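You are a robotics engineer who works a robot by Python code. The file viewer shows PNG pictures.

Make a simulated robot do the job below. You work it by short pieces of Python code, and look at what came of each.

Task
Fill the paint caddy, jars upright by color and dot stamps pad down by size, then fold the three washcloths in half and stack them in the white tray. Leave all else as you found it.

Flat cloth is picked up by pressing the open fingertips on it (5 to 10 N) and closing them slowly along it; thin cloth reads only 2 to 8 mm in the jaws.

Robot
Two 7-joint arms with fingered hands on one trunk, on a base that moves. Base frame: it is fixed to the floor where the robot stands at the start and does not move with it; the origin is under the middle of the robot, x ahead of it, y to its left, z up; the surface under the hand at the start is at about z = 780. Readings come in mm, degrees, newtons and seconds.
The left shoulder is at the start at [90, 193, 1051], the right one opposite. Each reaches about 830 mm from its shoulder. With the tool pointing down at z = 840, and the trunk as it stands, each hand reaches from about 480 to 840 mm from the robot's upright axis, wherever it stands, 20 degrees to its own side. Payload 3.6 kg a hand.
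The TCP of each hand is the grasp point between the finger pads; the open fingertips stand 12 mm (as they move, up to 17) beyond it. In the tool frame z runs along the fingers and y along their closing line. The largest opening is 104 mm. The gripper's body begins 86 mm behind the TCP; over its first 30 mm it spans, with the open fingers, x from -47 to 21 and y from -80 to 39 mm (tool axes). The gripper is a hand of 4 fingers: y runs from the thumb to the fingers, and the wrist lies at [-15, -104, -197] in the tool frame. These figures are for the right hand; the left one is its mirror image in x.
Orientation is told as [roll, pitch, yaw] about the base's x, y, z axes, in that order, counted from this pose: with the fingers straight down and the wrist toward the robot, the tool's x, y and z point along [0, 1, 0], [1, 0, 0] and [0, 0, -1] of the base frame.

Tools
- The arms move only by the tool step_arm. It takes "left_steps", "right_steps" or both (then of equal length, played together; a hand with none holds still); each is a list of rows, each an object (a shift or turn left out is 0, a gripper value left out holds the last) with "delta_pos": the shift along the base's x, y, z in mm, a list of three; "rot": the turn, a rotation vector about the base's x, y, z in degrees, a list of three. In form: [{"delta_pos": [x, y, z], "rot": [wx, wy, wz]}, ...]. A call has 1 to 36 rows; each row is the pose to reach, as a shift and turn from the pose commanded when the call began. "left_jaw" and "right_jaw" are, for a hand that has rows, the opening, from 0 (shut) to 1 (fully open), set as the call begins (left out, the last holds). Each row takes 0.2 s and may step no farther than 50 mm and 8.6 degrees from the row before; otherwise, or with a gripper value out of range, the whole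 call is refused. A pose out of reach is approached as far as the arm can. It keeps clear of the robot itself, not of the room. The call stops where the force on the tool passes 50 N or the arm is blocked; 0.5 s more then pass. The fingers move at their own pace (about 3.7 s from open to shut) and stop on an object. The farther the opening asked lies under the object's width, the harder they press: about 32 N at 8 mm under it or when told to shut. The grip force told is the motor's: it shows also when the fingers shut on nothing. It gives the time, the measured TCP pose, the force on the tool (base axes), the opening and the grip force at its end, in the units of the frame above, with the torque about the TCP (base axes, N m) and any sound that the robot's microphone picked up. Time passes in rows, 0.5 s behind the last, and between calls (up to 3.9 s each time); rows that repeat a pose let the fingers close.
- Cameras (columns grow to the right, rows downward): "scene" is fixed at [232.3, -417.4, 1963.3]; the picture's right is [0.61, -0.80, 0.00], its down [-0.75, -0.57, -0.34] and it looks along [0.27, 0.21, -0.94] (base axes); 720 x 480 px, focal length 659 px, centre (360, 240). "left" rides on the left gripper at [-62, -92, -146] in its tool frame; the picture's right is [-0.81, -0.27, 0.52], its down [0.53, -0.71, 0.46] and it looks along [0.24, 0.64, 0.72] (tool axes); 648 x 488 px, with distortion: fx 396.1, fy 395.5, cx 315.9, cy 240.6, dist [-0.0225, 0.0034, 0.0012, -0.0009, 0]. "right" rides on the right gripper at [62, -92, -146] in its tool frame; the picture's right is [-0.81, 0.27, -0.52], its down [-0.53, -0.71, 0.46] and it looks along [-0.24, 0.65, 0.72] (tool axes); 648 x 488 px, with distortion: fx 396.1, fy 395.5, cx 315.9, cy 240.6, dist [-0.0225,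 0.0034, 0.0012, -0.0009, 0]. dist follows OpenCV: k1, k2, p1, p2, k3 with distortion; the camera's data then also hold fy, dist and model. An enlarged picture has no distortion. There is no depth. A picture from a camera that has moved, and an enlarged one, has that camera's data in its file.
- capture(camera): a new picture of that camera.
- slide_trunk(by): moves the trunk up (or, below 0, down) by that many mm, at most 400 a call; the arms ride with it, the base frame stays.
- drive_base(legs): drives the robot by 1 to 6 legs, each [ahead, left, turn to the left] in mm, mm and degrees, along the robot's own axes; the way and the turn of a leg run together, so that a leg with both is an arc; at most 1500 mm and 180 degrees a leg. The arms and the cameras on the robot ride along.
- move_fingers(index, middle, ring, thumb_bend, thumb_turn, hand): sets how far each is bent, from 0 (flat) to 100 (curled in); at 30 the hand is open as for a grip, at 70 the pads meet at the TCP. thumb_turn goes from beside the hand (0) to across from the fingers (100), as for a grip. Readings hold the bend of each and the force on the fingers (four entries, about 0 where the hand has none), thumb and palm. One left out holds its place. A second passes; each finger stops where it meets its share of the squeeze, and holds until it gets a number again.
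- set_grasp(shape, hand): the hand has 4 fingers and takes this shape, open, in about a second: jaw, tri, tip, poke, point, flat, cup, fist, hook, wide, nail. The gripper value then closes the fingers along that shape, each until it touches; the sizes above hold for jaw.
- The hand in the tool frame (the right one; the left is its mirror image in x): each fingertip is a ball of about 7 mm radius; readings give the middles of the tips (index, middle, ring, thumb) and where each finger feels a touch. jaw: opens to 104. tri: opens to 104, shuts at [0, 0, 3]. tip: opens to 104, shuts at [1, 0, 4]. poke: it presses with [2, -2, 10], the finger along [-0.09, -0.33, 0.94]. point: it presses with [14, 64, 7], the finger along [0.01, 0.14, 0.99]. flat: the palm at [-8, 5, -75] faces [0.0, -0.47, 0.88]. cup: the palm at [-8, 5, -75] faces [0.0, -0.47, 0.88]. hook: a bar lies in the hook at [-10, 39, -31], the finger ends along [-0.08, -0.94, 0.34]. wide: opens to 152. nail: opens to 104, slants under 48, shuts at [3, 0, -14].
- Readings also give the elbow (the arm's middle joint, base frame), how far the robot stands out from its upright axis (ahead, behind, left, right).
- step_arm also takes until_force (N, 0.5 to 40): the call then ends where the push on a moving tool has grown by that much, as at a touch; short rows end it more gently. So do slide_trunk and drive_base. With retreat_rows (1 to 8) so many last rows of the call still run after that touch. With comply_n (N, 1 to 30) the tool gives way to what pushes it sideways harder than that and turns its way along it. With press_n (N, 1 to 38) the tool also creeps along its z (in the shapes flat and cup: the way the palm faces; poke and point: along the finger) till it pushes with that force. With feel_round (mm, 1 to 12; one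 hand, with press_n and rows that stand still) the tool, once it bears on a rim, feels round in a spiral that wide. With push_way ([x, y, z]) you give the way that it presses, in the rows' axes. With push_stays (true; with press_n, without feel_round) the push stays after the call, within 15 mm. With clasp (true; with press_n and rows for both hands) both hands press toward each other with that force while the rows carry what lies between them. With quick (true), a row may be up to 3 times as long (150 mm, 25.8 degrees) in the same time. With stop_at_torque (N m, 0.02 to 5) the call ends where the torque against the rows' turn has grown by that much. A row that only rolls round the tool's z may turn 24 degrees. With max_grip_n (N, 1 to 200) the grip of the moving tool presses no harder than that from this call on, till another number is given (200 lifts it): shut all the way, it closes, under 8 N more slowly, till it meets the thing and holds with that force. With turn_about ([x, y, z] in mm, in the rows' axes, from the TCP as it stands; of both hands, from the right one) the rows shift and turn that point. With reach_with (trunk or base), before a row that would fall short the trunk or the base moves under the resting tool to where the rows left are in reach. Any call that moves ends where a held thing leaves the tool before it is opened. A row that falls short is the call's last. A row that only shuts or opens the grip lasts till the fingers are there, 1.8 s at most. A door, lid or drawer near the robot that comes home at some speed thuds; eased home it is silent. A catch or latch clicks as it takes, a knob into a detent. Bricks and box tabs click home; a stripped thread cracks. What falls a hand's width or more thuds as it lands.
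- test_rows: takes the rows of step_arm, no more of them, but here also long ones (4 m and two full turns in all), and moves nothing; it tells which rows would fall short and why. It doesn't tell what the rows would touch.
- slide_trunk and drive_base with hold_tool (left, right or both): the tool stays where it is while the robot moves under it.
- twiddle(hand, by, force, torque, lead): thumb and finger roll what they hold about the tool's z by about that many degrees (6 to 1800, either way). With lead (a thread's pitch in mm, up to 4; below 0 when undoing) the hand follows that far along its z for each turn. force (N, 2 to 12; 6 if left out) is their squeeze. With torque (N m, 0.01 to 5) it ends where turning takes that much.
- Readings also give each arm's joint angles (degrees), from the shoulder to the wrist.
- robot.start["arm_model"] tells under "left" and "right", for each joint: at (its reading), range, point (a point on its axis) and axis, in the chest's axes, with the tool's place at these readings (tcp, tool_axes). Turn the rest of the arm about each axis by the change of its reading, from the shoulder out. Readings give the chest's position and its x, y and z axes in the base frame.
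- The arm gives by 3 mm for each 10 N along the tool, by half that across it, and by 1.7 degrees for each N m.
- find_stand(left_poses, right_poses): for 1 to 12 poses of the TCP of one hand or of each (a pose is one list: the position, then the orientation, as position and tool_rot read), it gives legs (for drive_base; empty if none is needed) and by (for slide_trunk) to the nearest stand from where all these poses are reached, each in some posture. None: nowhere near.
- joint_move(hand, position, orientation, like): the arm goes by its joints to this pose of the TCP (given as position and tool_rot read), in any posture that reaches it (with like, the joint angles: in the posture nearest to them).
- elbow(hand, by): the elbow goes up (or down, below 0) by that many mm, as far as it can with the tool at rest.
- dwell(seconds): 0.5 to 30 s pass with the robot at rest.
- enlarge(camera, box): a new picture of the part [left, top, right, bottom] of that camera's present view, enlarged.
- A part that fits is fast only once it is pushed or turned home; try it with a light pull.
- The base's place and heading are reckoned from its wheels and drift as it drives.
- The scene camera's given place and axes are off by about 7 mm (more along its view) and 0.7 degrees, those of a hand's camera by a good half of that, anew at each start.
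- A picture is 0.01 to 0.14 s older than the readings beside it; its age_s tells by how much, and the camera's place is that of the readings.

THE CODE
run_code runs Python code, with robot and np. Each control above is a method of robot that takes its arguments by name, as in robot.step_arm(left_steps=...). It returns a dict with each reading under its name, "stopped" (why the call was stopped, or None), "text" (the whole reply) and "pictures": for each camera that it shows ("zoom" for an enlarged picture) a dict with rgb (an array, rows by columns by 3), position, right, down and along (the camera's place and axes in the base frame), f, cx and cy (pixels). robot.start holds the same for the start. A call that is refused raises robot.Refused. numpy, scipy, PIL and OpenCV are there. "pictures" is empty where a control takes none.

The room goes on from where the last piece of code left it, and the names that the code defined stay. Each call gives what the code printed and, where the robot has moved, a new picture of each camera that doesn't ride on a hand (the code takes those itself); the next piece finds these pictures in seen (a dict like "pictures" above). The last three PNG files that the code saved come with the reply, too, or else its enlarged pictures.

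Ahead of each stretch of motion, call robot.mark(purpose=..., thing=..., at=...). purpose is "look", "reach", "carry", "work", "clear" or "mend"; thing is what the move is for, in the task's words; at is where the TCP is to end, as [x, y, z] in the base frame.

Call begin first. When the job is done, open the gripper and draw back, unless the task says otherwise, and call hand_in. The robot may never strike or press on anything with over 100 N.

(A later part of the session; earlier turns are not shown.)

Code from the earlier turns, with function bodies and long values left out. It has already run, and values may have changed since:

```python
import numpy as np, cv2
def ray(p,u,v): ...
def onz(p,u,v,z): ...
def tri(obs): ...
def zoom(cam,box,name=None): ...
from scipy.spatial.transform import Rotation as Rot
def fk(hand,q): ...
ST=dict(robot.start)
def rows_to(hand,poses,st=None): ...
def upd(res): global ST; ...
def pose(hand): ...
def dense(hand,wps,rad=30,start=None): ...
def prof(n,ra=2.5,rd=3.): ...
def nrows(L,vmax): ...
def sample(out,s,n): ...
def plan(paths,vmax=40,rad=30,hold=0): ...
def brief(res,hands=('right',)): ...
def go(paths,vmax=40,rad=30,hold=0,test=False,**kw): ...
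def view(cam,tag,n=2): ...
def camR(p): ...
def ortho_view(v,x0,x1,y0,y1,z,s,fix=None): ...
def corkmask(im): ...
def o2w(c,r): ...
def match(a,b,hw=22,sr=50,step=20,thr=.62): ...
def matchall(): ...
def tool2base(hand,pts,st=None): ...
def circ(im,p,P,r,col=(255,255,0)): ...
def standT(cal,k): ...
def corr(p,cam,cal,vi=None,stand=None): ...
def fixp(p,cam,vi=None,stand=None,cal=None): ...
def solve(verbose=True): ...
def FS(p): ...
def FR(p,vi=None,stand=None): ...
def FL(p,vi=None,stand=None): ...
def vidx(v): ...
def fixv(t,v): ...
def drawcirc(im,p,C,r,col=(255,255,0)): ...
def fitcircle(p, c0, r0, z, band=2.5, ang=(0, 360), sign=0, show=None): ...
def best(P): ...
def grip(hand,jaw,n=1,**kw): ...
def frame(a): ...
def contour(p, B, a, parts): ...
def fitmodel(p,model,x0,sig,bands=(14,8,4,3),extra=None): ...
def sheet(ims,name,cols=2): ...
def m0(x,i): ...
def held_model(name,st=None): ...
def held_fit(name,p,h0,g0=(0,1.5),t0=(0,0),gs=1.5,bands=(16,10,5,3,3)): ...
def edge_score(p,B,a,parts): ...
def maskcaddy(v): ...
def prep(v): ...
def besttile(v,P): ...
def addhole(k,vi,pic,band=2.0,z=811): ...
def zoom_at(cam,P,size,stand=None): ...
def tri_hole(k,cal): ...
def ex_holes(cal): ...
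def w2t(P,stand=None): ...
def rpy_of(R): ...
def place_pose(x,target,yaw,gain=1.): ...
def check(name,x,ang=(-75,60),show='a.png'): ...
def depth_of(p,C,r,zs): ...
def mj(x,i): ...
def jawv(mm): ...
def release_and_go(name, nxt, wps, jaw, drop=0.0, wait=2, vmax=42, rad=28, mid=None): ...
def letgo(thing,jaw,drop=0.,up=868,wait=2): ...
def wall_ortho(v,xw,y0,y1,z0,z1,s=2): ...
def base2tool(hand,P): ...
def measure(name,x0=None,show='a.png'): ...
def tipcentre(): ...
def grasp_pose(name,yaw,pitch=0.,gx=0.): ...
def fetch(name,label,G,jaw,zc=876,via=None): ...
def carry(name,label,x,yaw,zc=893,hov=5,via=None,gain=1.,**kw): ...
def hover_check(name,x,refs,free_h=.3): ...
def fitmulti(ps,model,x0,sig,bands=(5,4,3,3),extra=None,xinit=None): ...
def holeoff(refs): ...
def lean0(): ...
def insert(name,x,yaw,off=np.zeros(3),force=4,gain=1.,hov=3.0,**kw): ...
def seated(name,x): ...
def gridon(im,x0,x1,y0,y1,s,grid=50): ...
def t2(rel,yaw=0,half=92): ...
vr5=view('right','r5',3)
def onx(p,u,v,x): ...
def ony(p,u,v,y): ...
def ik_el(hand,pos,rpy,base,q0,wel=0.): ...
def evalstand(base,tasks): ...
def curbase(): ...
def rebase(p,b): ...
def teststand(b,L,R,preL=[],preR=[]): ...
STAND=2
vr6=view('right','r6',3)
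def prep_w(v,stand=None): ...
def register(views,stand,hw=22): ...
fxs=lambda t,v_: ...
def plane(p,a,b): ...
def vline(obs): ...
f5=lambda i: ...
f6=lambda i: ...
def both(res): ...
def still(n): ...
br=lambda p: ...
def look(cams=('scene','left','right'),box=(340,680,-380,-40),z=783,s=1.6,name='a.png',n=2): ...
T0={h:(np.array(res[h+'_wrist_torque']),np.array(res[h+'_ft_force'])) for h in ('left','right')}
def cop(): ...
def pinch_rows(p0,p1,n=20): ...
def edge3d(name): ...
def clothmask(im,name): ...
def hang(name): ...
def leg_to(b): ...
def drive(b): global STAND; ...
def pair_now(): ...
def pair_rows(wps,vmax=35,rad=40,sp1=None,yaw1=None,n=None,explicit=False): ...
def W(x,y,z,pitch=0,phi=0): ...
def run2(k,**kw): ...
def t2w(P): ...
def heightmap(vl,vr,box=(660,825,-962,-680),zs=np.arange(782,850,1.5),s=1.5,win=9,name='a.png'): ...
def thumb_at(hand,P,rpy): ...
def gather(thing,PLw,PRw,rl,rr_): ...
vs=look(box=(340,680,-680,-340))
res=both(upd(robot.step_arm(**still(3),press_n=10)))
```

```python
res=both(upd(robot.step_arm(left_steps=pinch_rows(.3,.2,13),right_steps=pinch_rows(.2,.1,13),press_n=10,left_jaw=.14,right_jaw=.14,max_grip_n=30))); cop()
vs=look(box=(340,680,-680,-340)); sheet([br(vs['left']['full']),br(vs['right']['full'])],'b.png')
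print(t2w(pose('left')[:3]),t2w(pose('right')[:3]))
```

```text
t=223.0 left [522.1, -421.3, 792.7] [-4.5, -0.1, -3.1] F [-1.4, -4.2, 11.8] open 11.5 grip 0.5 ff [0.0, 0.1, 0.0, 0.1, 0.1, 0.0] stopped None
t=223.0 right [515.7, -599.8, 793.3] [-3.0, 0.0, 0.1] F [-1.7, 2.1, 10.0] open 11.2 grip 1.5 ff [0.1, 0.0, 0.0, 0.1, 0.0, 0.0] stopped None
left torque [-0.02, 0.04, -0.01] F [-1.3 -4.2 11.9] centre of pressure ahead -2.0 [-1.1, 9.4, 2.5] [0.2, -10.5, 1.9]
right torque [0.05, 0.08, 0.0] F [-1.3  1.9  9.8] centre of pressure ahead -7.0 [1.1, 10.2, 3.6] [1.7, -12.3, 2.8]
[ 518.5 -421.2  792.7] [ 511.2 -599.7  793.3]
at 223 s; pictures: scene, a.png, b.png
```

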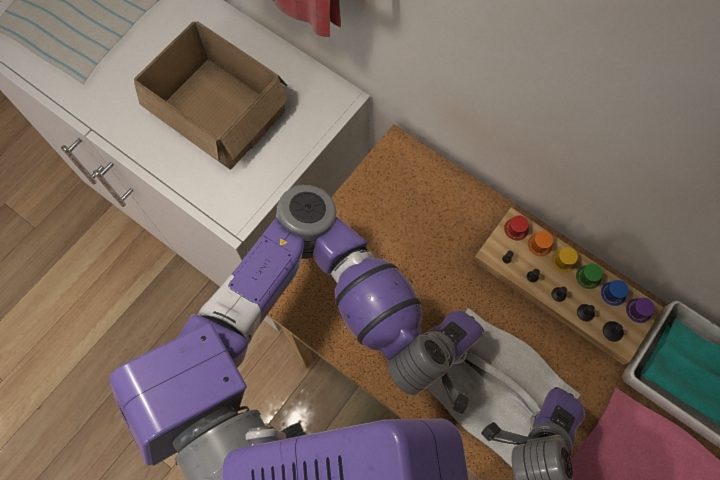

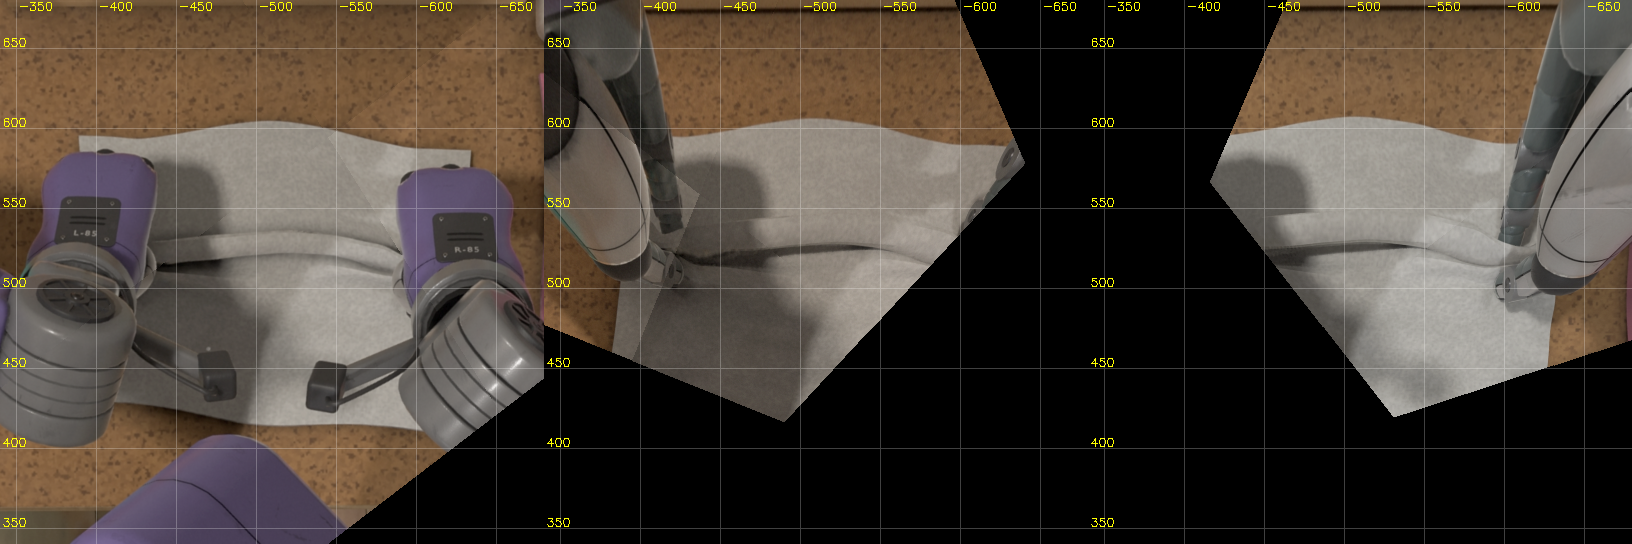

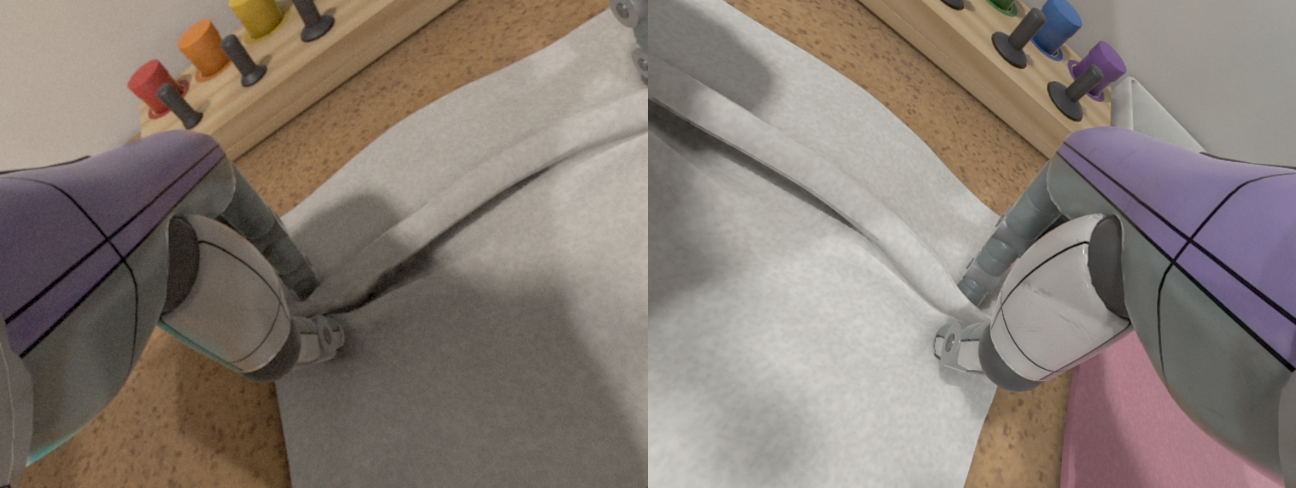

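```python
res=both(upd(robot.step_arm(**still(1),left_jaw=0.,right_jaw=0.,max_grip_n=10)))
robot.mark(purpose='work',thing='grey washcloth',at=[530,-600,935])
pl,pr=pose('left'),pose('right')
res=run2(plan({'left':[pl+[0,-1,35,0,0,0],np.r_[532,pl[1]-2,945,pl[3:]]],'right':[pr+[0,0,35,0,0,0],np.r_[530,pr[1],945,pr[3:]]]},22,25))
print(res['left_fingertips'],res['right_fingertips'])
sheet([br(robot.capture(camera='left')['pictures']['left']),br(robot.capture(camera='right')['pictures']['right'])],'a.png')
```

```text
t=223.9 left [521.8, -421.0, 792.5] [-4.5, -0.1, -3.0] F [-0.7, -2.6, 10.3] open 11.9 grip 9.9 ff [0.1, 0.0, 0.0, 0.1, 0.0, 0.0] stopped None
t=223.9 right [515.3, -599.8, 793.4] [-3.0, 0.0, 0.1] F [-2.4, 1.7, 10.5] open 8.8 grip 10.2 ff [0.0, 0.0, 0.0, 0.0, 0.1, 0.0] stopped None
t=227.3 left [531.9, -421.9, 939.3] [-4.0, 0.2, -3.0] F [-0.1, -0.1, -0.5] open 11.5 grip 9.7 ff [0.1, 0.1, 0.0, 0.0, 0.1, 0.0] stopped None
t=227.3 right [530.5, -601.6, 938.9] [-3.1, 0.3, 0.0] F [-0.3, 0.0, -0.1] open 8.8 grip 10.2 ff [0.0, 0.0, 0.0, 0.0, 0.0, 0.1] stopped None
elbow [222.0, -792.0, 1053.0] [121.9, 44.8, -70.8, 112.7, 66.0, -82.9, 44.8] [132.7, 34.1, -82.3, 123.3, 64.9, -102.2, 102.3]
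[[-1.3, 9.2, 2.7], [7.9, -1.7, -58.5], [25.4, -4.0, -66.9], [0.3, -10.4, 2.5]] [[1.5, 8.8, 4.1], [-7.6, -2.5, -58.5], [-25.4, -4.0, -65.3], [1.7, -12.3, 2.8]]
at 228 s; pictures: scene, a.png
```

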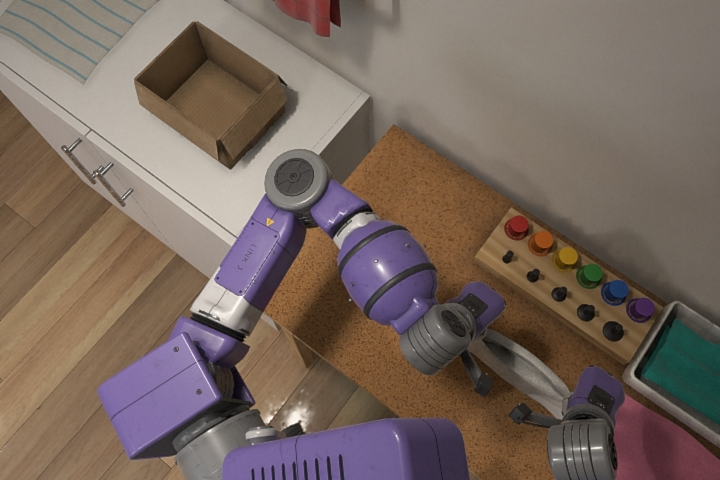

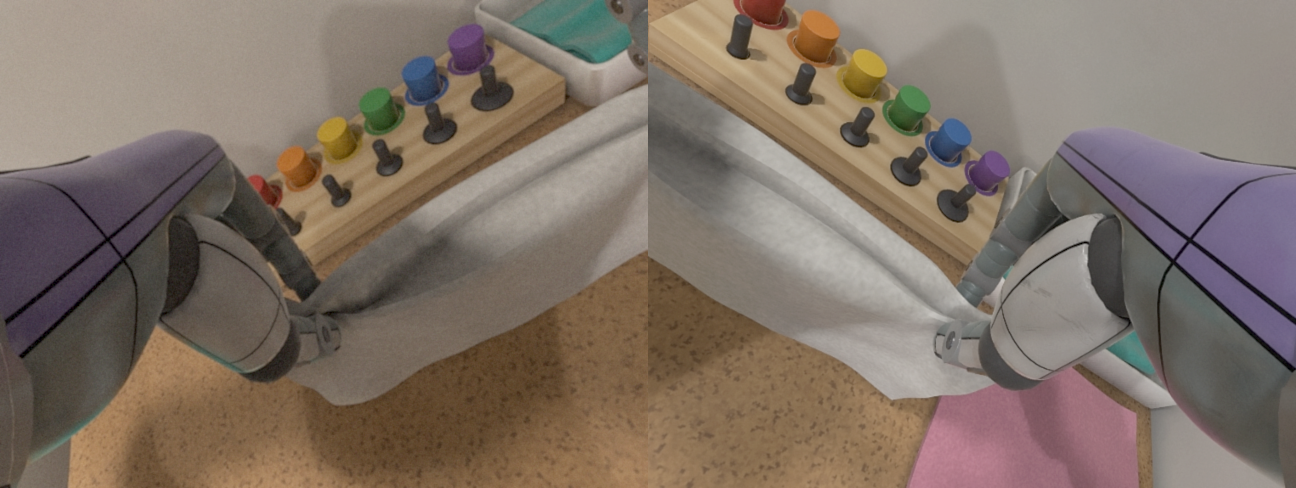

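```python
robot.mark(purpose='carry',thing='grey washcloth',at=[730,-908,825])
drive([148,-350,-25])
va=view('right','r12',3); vb=view('left','l12',3)
try: register([va,vb],STAND,hw=16)
except Exception as ex: print('no match',ex)
sheet([vb['full']['rgb'],va['full']['rgb']],'a.png')
YC=-820.5
k=pair_rows([W(670,-745,970,-10,-4),W(785,YC,945,-24,0)],vmax=32,rad=70,yaw1=(-5,-5))
print(pair_now()[:2],robot.test_rows(**k)['text'])
```

```text
leg [111.4, 2.6, -5.1] -> [ 147.  -349.5  -24.7] None elbows [619.0, -188.0, 1097.0] [284.0, -845.0, 1053.0] [600.0, 290.0, 410.0, 460.0]
t=229.6 left [623.2, -501.2, 939.4] [-4.0, 0.2, -7.8] F [-0.3, -0.2, -0.6] open 11.5 grip 9.8 ff [0.0, 0.1, 0.0, 0.0, 0.0, 0.0] stopped None
t=229.6 right [607.2, -680.6, 938.5] [-3.1, 0.3, -4.8] F [0.0, 0.2, 0.1] open 8.8 grip 10.4 ff [0.0, 0.2, 0.1, 0.0, 0.0, 0.0] stopped None
r12 62 [-2.1 -0.5]
l12 333 [-0.  -1.3]
stand 5 [-3.69, -0.95, -0.57] rms 0.12
(array([ 615.2, -590.9,  939. ,    0. ,    0.2,   -5.1]), np.float64(180.11207621922526)) every row is in reach
left fingertips at the last pose, as now bent (base frame): [[802.0, -729.0, 947.0], [768.0, -713.0, 997.0], [764.0, -695.0, 1002.0], [783.0, -726.0, 940.0]]
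right fingertips at the last pose, as now bent (base frame): [[803.0, -907.0, 945.0], [767.0, -910.0, 998.0], [761.0, -926.0, 1004.0], [783.0, -906.0, 938.0]]
at 232 s; pictures: scene, a.png
```

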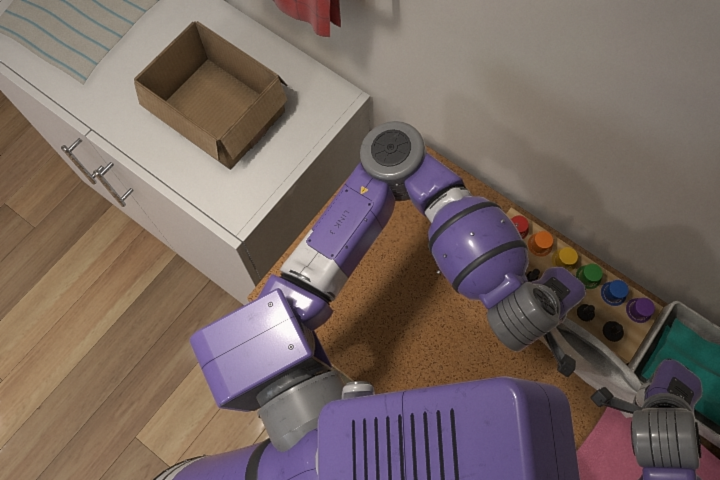

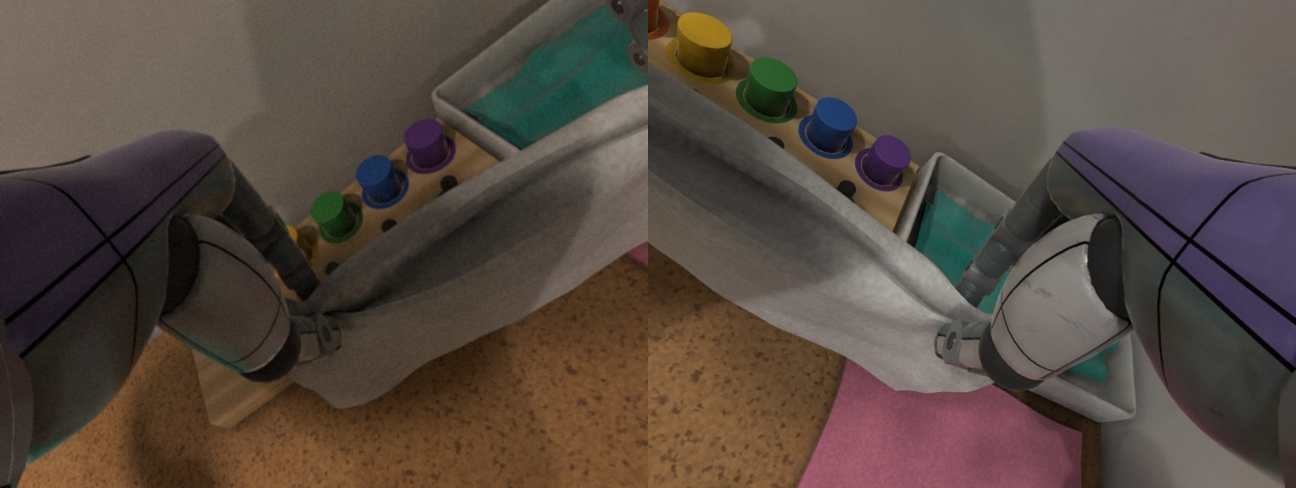

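```python
k=pair_rows([W(700,-690,980,-14,-4),W(770,YC,965,-24,0),W(790,YC,930,-27,0)],vmax=32,rad=60,yaw1=(-5,-5))
res=run2(k)
va=view('right','r13',2); vb=view('left','l13',2)
sheet([br(vb['full']),br(va['full'])],'a.png'); zoom('scene',[610,280,720,400],'b.png');
```

```text
t=235.8 left [796.6, -726.9, 930.4] [-4.2, -27.1, -4.6] F [0.0, -0.2, -0.2] open 10.1 grip 10.0 ff [0.0, 0.0, 0.0, 0.0, 0.0, 0.0] stopped None
t=235.8 right [798.9, -906.9, 930.9] [-3.4, -27.0, -4.3] F [0.2, 0.1, -0.3] open 8.8 grip 9.6 ff [0.0, 0.0, 0.0, 0.0, 0.0, 0.0] stopped None
elbow [345.0, -803.0, 1019.0] [114.4, 30.6, -60.5, 46.2, 76.0, -36.9, -13.7] [127.3, -6.7, -94.3, 53.3, 30.6, -76.5, 90.1]
at 236 s; pictures: scene, a.png, b.png
```

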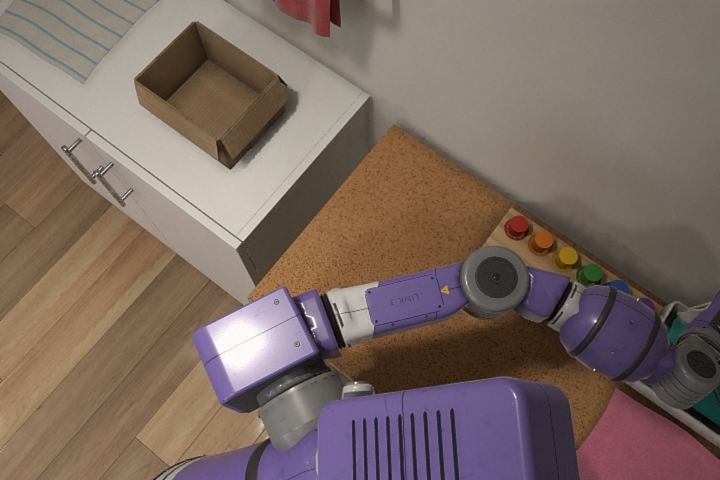

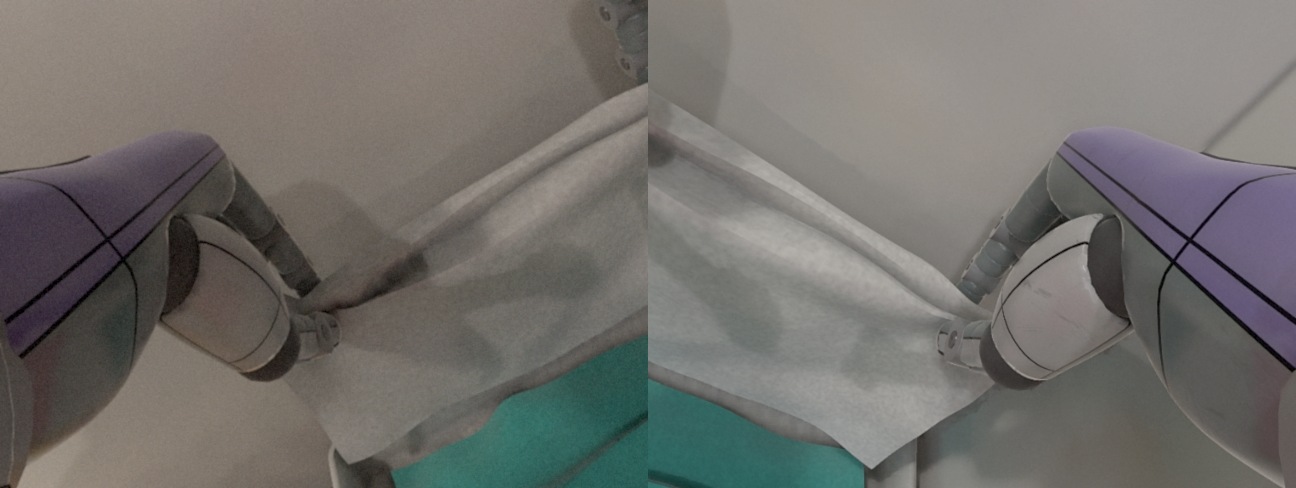

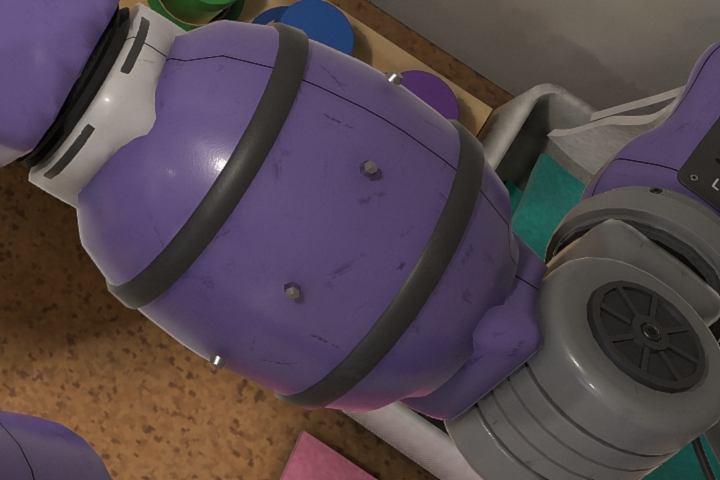

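```python
zs_=zoom('scene',[610,280,720,400]); PL_=FL(vb['full'],None,STAND); PR_=FR(va['full'],None,STAND)
print('NL',tri([(FS(zs_),549,135),(PL_,349,464)]))
for nm,p,uv,h in (('FL',FS(zs_),(592,114),'left'),):
    print(nm,[onz(p,*uv,z).round().tolist() for z in (840,850,860)])
o,d=ray(PR_,226,469); T=t2w(tool2base('right',[0,0,3])[0]); print('NR',[((o+t*d).round().tolist(),round(np.linalg.norm(o+t*d-T))) for t in range(230,290,10)],T)
print('rim FL',onz(PL_,333,452,822),'rim right',onz(PR_,270,470,822))
```

```text
NL (array([ 796.9, -688.9,  828.2]), [array([-0.,  0.]), array([-0., -0.])])
FL [[811.0, -697.0, 840.0], [806.0, -694.0, 850.0], [801.0, -692.0, 860.0]]
NR [([771.0, -924.0, 840.0], 91), ([776.0, -929.0, 833.0], 98), ([781.0, -933.0, 825.0], 106), ([787.0, -937.0, 818.0], 114), ([792.0, -941.0, 810.0], 122), ([797.0, -945.0, 803.0], 130)] [ 791.  -910.1  928.2]
rim FL [ 815.5 -677.4  822. ] rim right [ 792.2 -963.9  822. ]
at 236 s; pictures: 1005_zoom.png
```

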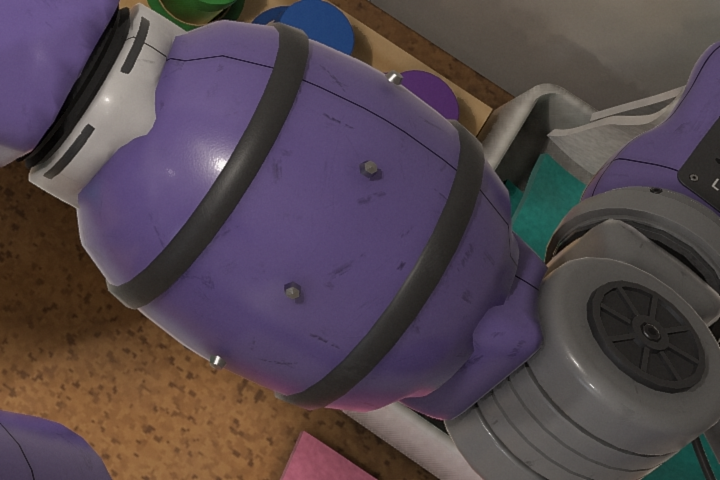

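```python
YC=-823.5
robot.mark(purpose='carry',thing='grey washcloth',at=[float(v) for v in w2t([731,-913,826])])
k=pair_rows([W(793,YC,910,-28),W(803,YC,899,-32),W(790,YC,879,-32),W(765,YC,852,-28),W(745,YC,835,-21),W(731,YC,826,-13)],vmax=11,rad=10)
res=run2(k)
vs=look(box=(620,860,-1000,-640),z=800,s=1.6)
sheet([br(vs['left']['full']),br(vs['right']['full'])],'b.png'); zoom('scene',[610,280,720,400],'c.png');
```

```text
t=240.7 left [738.7, -731.5, 826.1] [-3.9, -12.9, -4.7] F [0.2, -0.4, -0.3] open 10.1 grip 10.3 ff [0.0, 0.0, 0.1, 0.0, 0.0, 0.0] stopped None
t=240.7 right [739.8, -911.6, 825.9] [-3.4, -13.1, -4.6] F [-0.1, -0.1, -0.1] open 8.0 grip 9.6 ff [0.0, 0.0, 0.1, 0.0, 0.1, 0.0] stopped None
elbow [317.0, -818.0, 990.0] [108.1, 36.2, -65.3, 52.8, 74.3, -42.9, -9.3] [115.6, -8.5, -86.7, 53.8, 30.1, -79.8, 88.6]
at 241 s; pictures: scene, a.png, b.png, c.png
```

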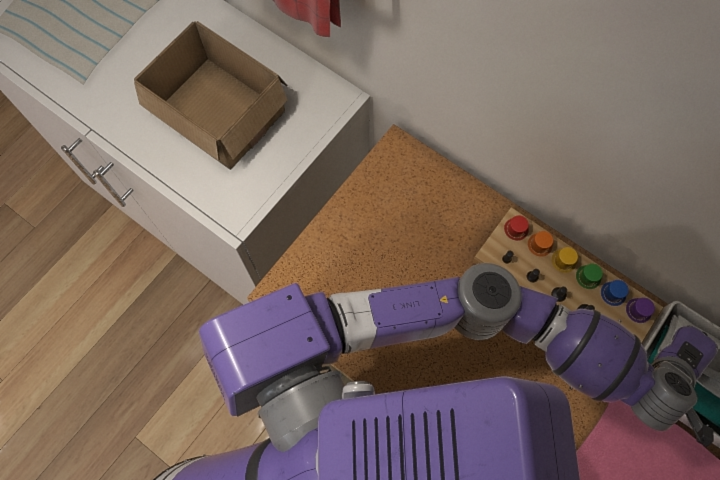

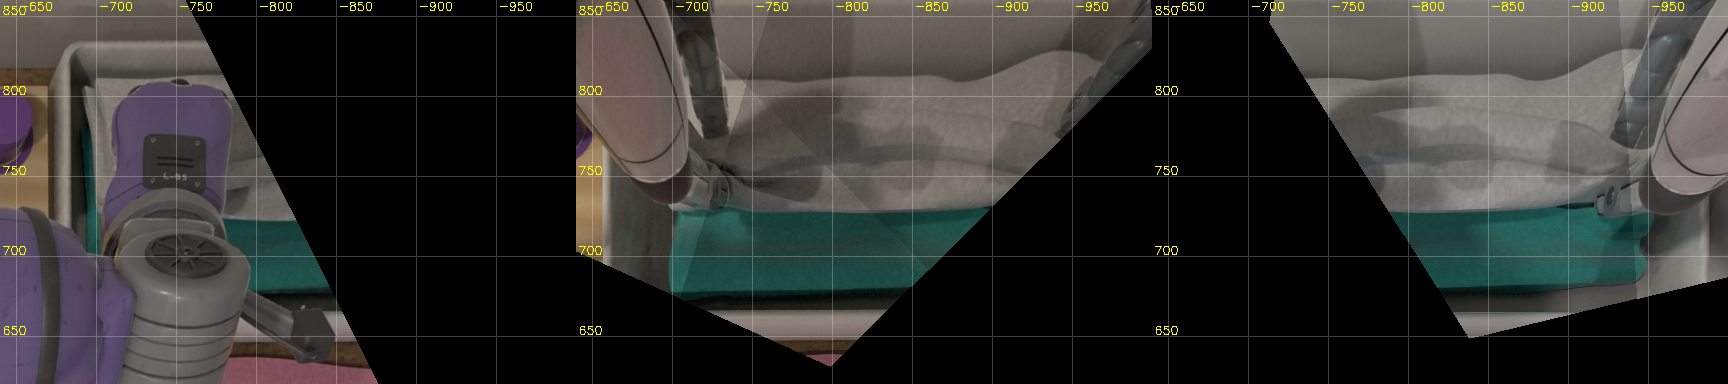

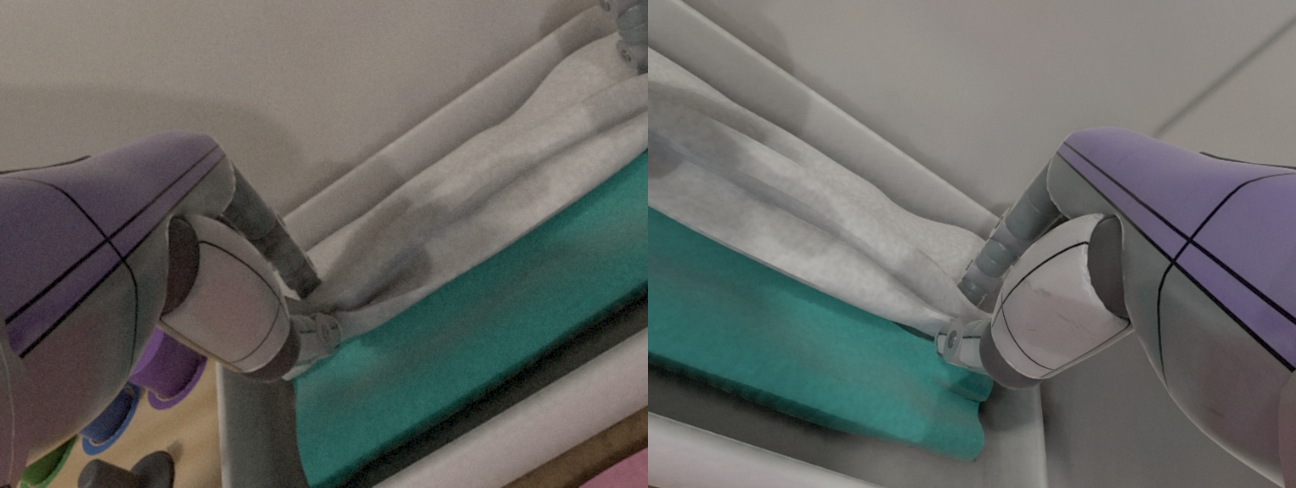

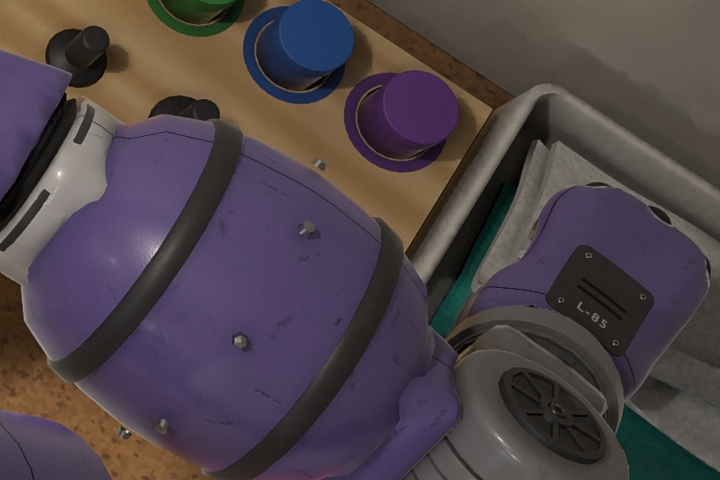

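```python
res=run2(pair_rows([W(722,YC,825,-12)],vmax=5))
robot.mark(purpose='clear',thing='grey washcloth',at=[float(v) for v in w2t([705,-913,880])])
k=pair_rows([W(722,YC,825,-12),W(721,YC,826,-12),W(719,YC,829,-11),W(717,YC,835,-10),W(714,YC,845,-9),W(711,YC,859,-8),W(708,YC,873,-7),W(706,YC,884,-6),W(705,YC,888,-6)],explicit=True)
res=run2(k,left_jaw=.5,right_jaw=.5)
vs=look(box=(620,860,-1000,-640),z=803,s=1.6)
sheet([br(vs['left']['full']),br(vs['right']['full'])],'b.png'); zoom('scene',[610,280,720,400],'c.png');
```

```text
t=241.6 left [729.3, -730.8, 824.9] [-3.9, -12.3, -4.7] F [0.1, -0.1, -0.4] open 10.1 grip 9.9 ff [0.0, 0.0, 0.0, 0.0, 0.1, 0.0] stopped None
t=241.6 right [731.1, -910.9, 824.6] [-3.2, -12.2, -4.6] F [0.0, -0.1, -0.4] open 8.0 grip 10.6 ff [0.0, 0.0, 0.0, 0.0, 0.0, 0.1] stopped None
elbow [309.0, -823.0, 989.0] [107.7, 37.8, -65.4, 55.3, 73.9, -44.0, -7.9] [115.3, -8.1, -86.4, 56.0, 30.2, -81.4, 89.3]
t=243.9 left [712.5, -731.8, 888.1] [-4.0, -5.8, -4.5] F [0.3, -0.3, -0.6] open 51.8 grip 0.1 ff [0.0, 0.0, 0.0, 0.0, 0.0, 0.0] stopped None
t=243.9 right [714.4, -911.5, 888.3] [-3.1, -5.8, -4.4] F [-0.1, 0.0, -0.3] open 51.8 grip 0.0 ff [0.1, 0.0, 0.0, 0.0, 0.0, 0.0] stopped None
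elbow [317.0, -825.0, 1027.0] [116.2, 37.5, -65.6, 54.5, 75.2, -58.3, -7.8] [123.9, -8.5, -84.1, 55.6, 43.4, -86.0, 85.1]
at 244 s; pictures: scene, a.png, b.png, c.png
```

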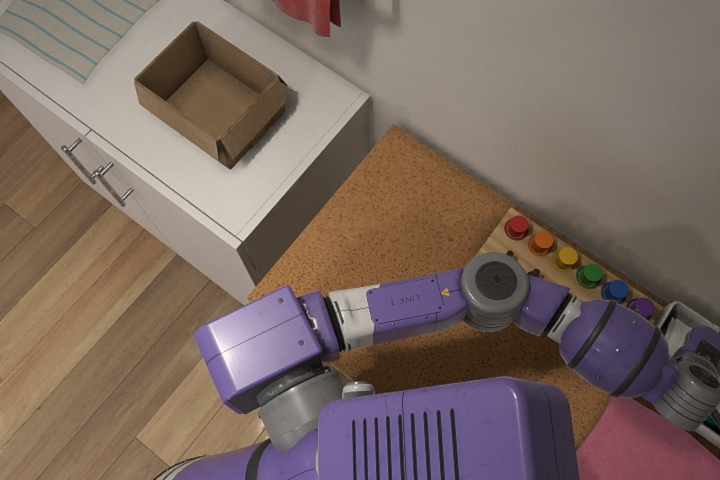

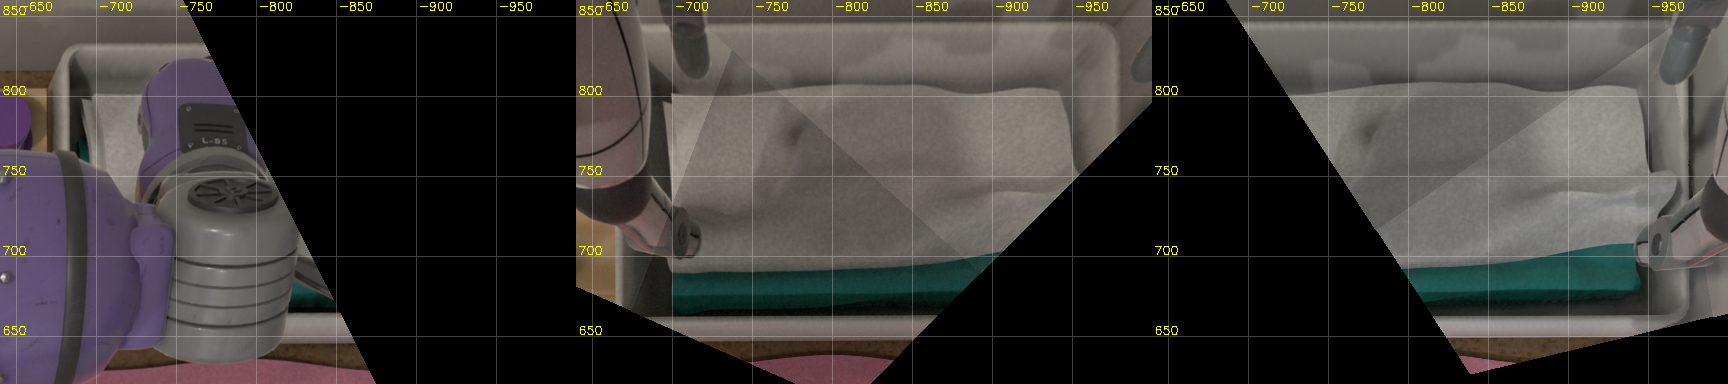

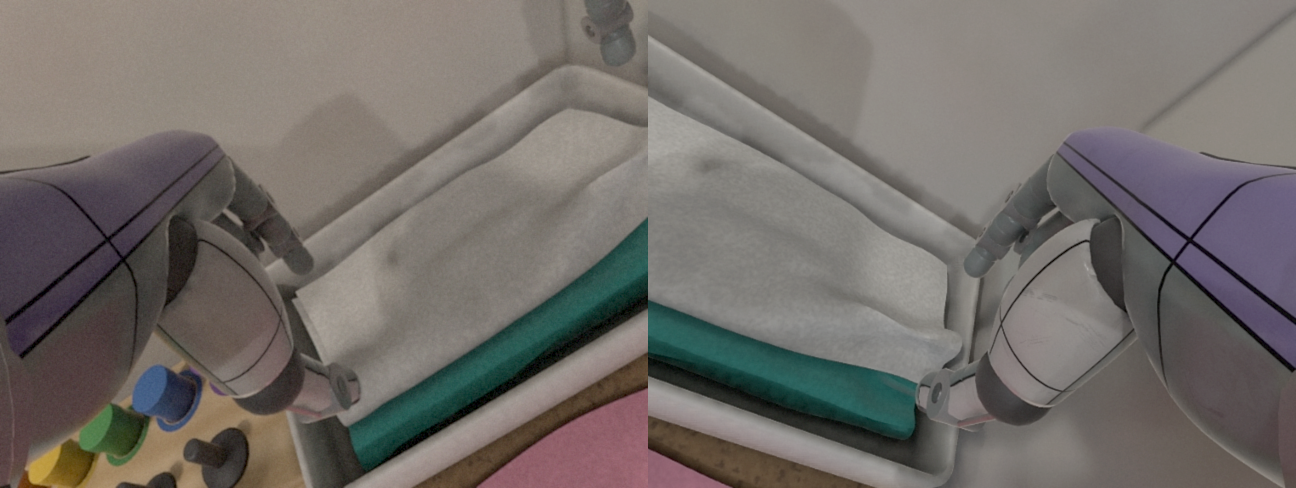

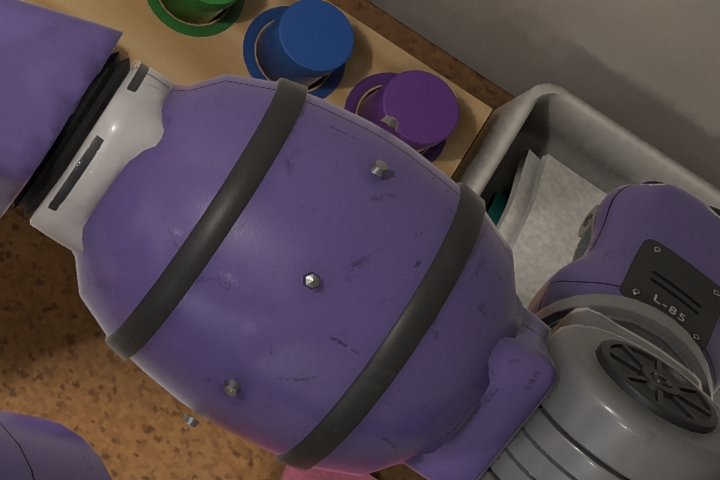

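```python
def worst(base,pr):
    q,e,pts=ik_el('right',pr[:3],pr[3:],base,ST['right_joint angles']); S,E,Wr=pts[1],pts[3],pts[5]
    u=(Wr-S)/np.linalg.norm(Wr-S); c=S+u*((E-S)@u); r_=np.linalg.norm(E-c); d=np.array([0,-1,0.]); d-=u*(d@u); d/=np.linalg.norm(d)
    return f'e{e:.0f} j4 {q[3]:.0f} el{E.round().tolist()} worst{(c+r_*d).round().tolist()}'
for b in ((40,-300,-32),(0,-300,-32),(20,-270,-35),(60,-250,-35),(60,-270,-40),(100,-250,-40),(100,-220,-35)):
    ql,el_,_=ik_el('left',[513,-715,793],[-4,0,-5],b,ST['left_joint angles']); ql2,el2,_=ik_el('left',[530,-715,945],[-4,-8,-5],b,ST['left_joint angles'])
    print(b,'| pinch',worst(b,[513,-895,793,-4,0,-5]),'| up',worst(b,[525,-895,945,-4,-8,-5]),'| L',round(el_),ql.round(),round(el2))
im,_=ortho_view(vr6,340,680,-980,-640,783,2,fix=fxs); a1=gridon(im,340,680,-980,-640,2)
im,_=ortho_view(vr5,340,680,-980,-640,783,2,fix=fxs); a2=gridon(im,340,680,-980,-640,2)
sheet([a1,a2],'a.png')
```

```text
(40, -300, -32) | pinch e0 j4 60 el[135.0, -793.0, 985.0] worst[136.0, -799.0, 1032.0] | up e0 j4 65 el[131.0, -802.0, 1041.0] worst[122.0, -805.0, 1072.0] | L 0 [115.  -4. -87.  67.  42. -91.  99.] 0
(0, -300, -32) | pinch e0 j4 44 el[145.0, -767.0, 991.0] worst[145.0, -773.0, 1027.0] | up e0 j4 51 el[136.0, -780.0, 1050.0] worst[128.0, -783.0, 1078.0] | L 0 [115.  -4. -86.  60.  42. -86.  94.] 0
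(20, -270, -35) | pinch e0 j4 33 el[167.0, -728.0, 998.0] worst[166.0, -733.0, 1025.0] | up e0 j4 41 el[151.0, -744.0, 1056.0] worst[144.0, -747.0, 1080.0] | L 0 [116.  -6. -86.  56.  42. -87.  95.] 0
(60, -250, -35) | pinch e0 j4 44 el[164.0, -733.0, 990.0] worst[163.0, -739.0, 1029.0] | up e0 j4 50 el[153.0, -745.0, 1048.0] worst[145.0, -748.0, 1075.0] | L 0 [115. -12. -86.  53.  42. -89.  97.] 0
(60, -270, -40) | pinch e0 j4 43 el[158.0, -742.0, 990.0] worst[157.0, -749.0, 1028.0] | up e0 j4 49 el[147.0, -755.0, 1050.0] worst[139.0, -758.0, 1077.0] | L 0 [115.   1. -86.  70.  42. -95. 103.] 0
(100, -250, -40) | pinch e0 j4 51 el[160.0, -740.0, 986.0] worst[159.0, -747.0, 1032.0] | up e0 j4 55 el[152.0, -750.0, 1044.0] worst[143.0, -753.0, 1072.0] | L 0 [114.  -5. -86.  67.  42. -97. 105.] 0
(100, -220, -35) | pinch e0 j4 45 el[176.0, -716.0, 989.0] worst[175.0, -722.0, 1031.0] | up e0 j4 50 el[167.0, -725.0, 1046.0] worst[157.0, -728.0, 1072.0] | L 4 [117. -20. -90.  45.  45. -87.  99.] 4
at 244 s; pictures: a.png
```

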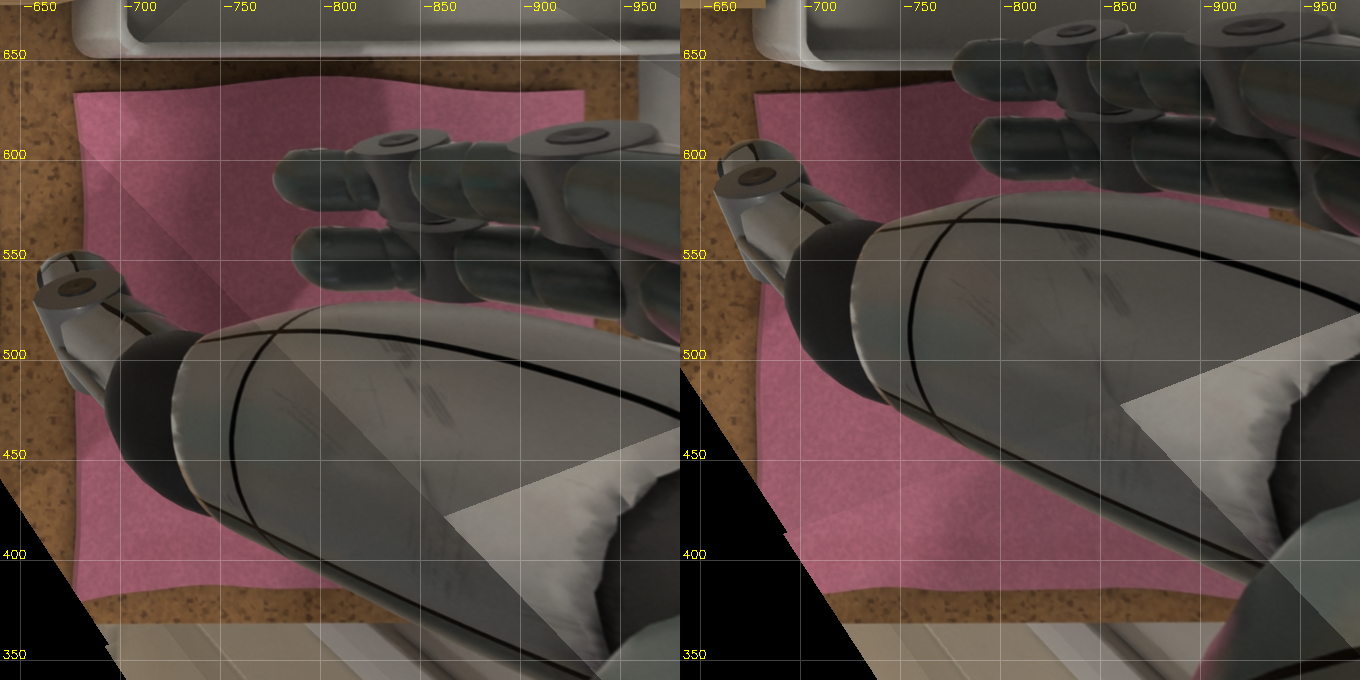

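```python
robot.mark(purpose='reach',thing='pink washcloth',at=[520,-897,793])
c=curbase(); tgt=np.r_[w2t([35,-275,0])[:2],-31+.57]
print(tgt,[rebase(pose(h),tgt) for h in ('left','right')] if False else '')
d=tgt[2]-c[2]; Rz=Rot.from_euler('z',d,degrees=True).as_matrix()[:2,:2]
print('hands after',[t2w(np.r_[Rz@(pose(h)[:2]-c[:2])+tgt[:2],0]) for h in ('left','right')])
drive(tgt)
va=view('right','r14',3); vb=view('left','l14',3)
sheet([vb['full']['rgb'],va['full']['rgb']],'a.png')
vs=look(box=(340,860,-1000,-620),name='b.png',s=1.4)
```

```text
[  38.  -279.6  -30.4] 
hands after [array([ 554.7, -717.2,    0. ]), array([ 536.8, -896. ,    0. ])]
leg [-129.3, 11.4, -5.8] -> [  34.  -278.4  -29.9] None elbows [435.0, -373.0, 1053.0] [160.0, -768.0, 1028.0] [800.0, 290.0, 260.0, 430.0]
t=245.5 left [562.5, -710.6, 888.6] [-4.0, -5.8, -9.7] F [-0.3, -0.1, -0.2] open 51.4 grip 0.1 ff [0.1, 0.0, 0.0, 0.0, 0.0, 0.0] stopped None
t=245.5 right [548.1, -889.7, 888.9] [-3.1, -5.8, -9.6] F [-0.4, 0.1, 0.0] open 51.8 grip 0.2 ff [0.0, 0.0, 0.0, 0.0, 0.1, 0.1] stopped None
at 246 s; pictures: scene, a.png, b.png
```

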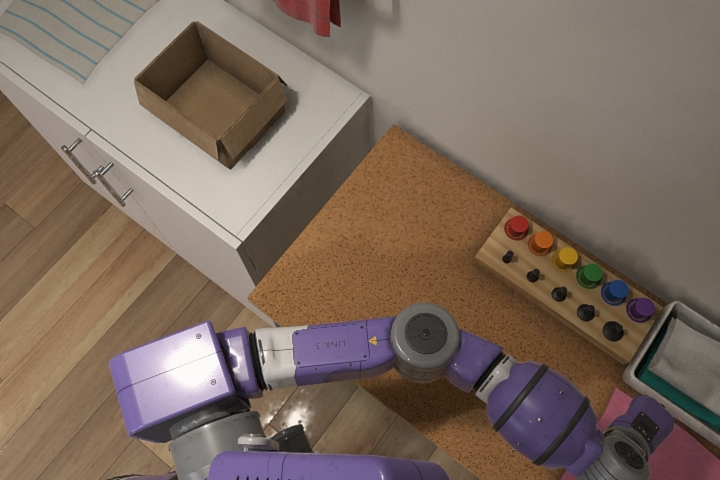

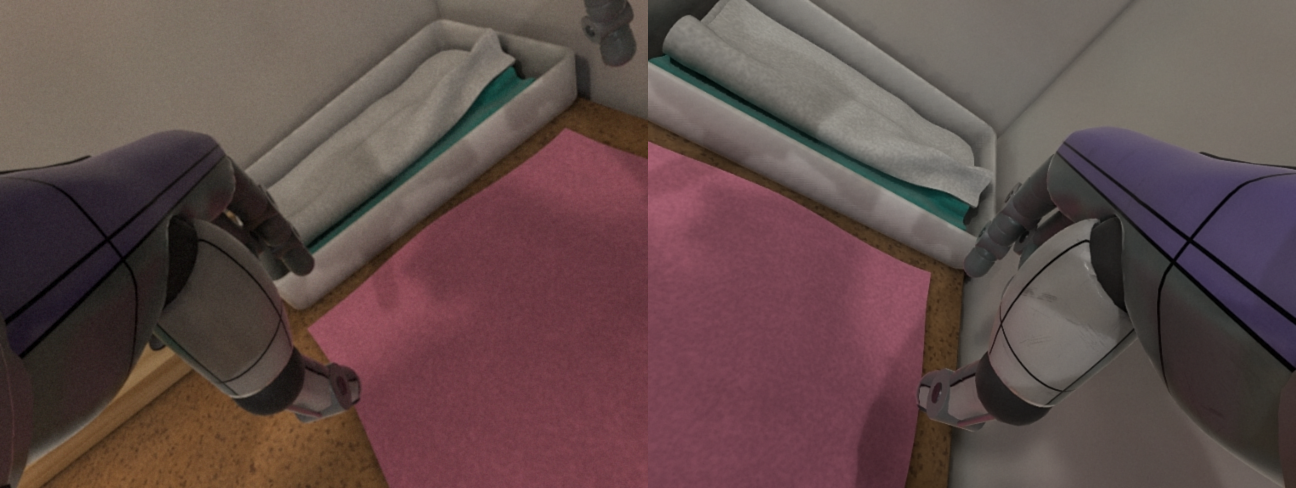

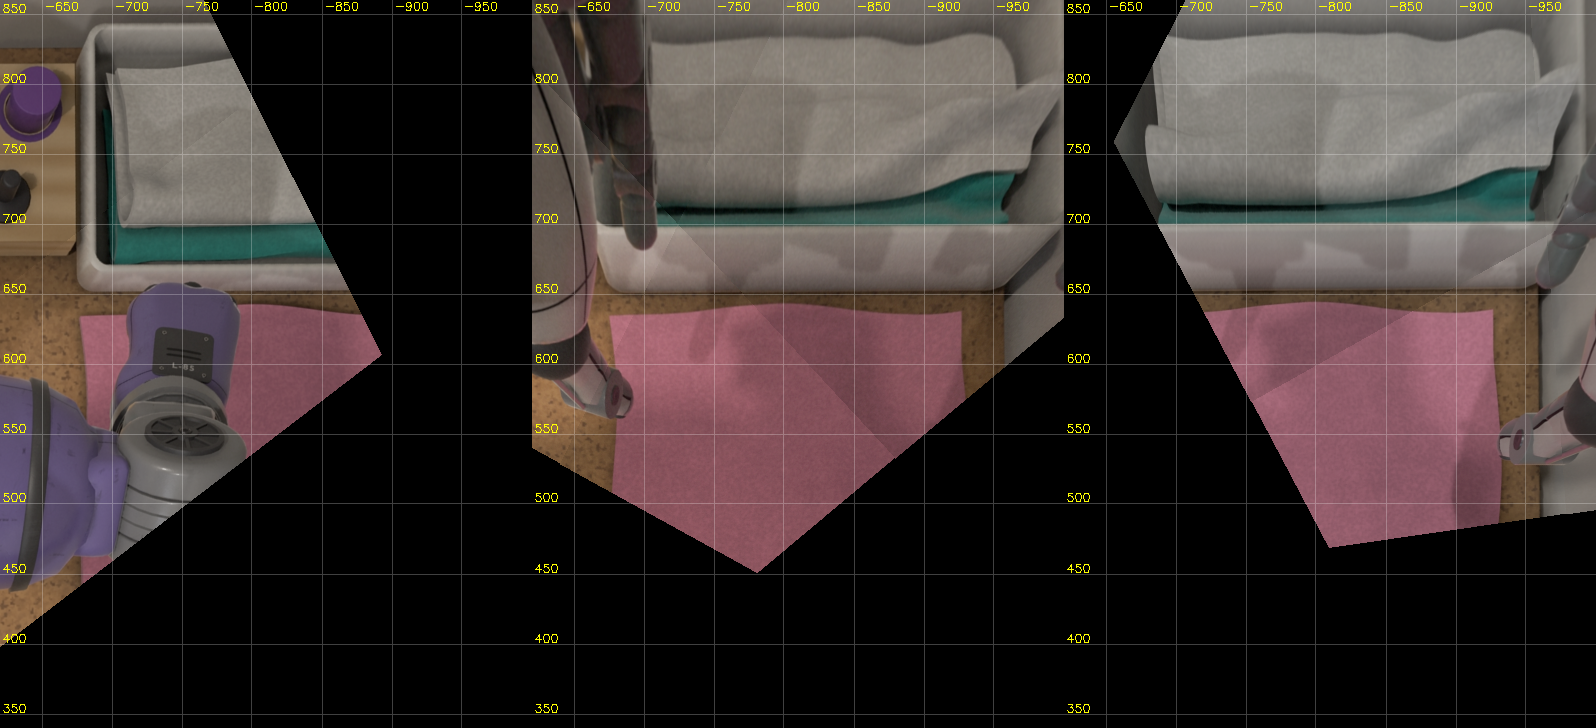

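```python
try: register([va,vb],STAND,hw=16)
except Exception as ex: print('no match',ex)
a=zoom('left',[420,10,560,115]); b=zoom('right',[230,130,370,235]); sheet([br(a),br(b)],'a.png')
PL_=FL(vb['full'],None,STAND); PR_=FR(va['full'],None,STAND)
print('pink FL',onz(PL_,307,329,783),'FR',onz(PL_,566,128,783),onz(PR_,283,272,783),'peak',tri([(PL_,490,29),(PR_,343,169)]),tri([(PL_,515,62),(PR_,327,207)]))
```

```text
l14 49 [ 1. -1.]
stand 6 [-2.28, -1.91, -0.71] rms 0.16
pink FL [ 634.9 -676.2  783. ] FR [ 637.5 -928.2  783. ] [ 639.4 -927.4  783. ] peak (array([ 701.5, -928.5,  855.2]), [array([-0.8, -1.9]), array([-1.3,  1.4])]) (array([ 702.7, -945.3,  812.7]), [array([-0.6, -1.1]), array([-0.7,  0.9])])
at 246 s; pictures: a.png
```

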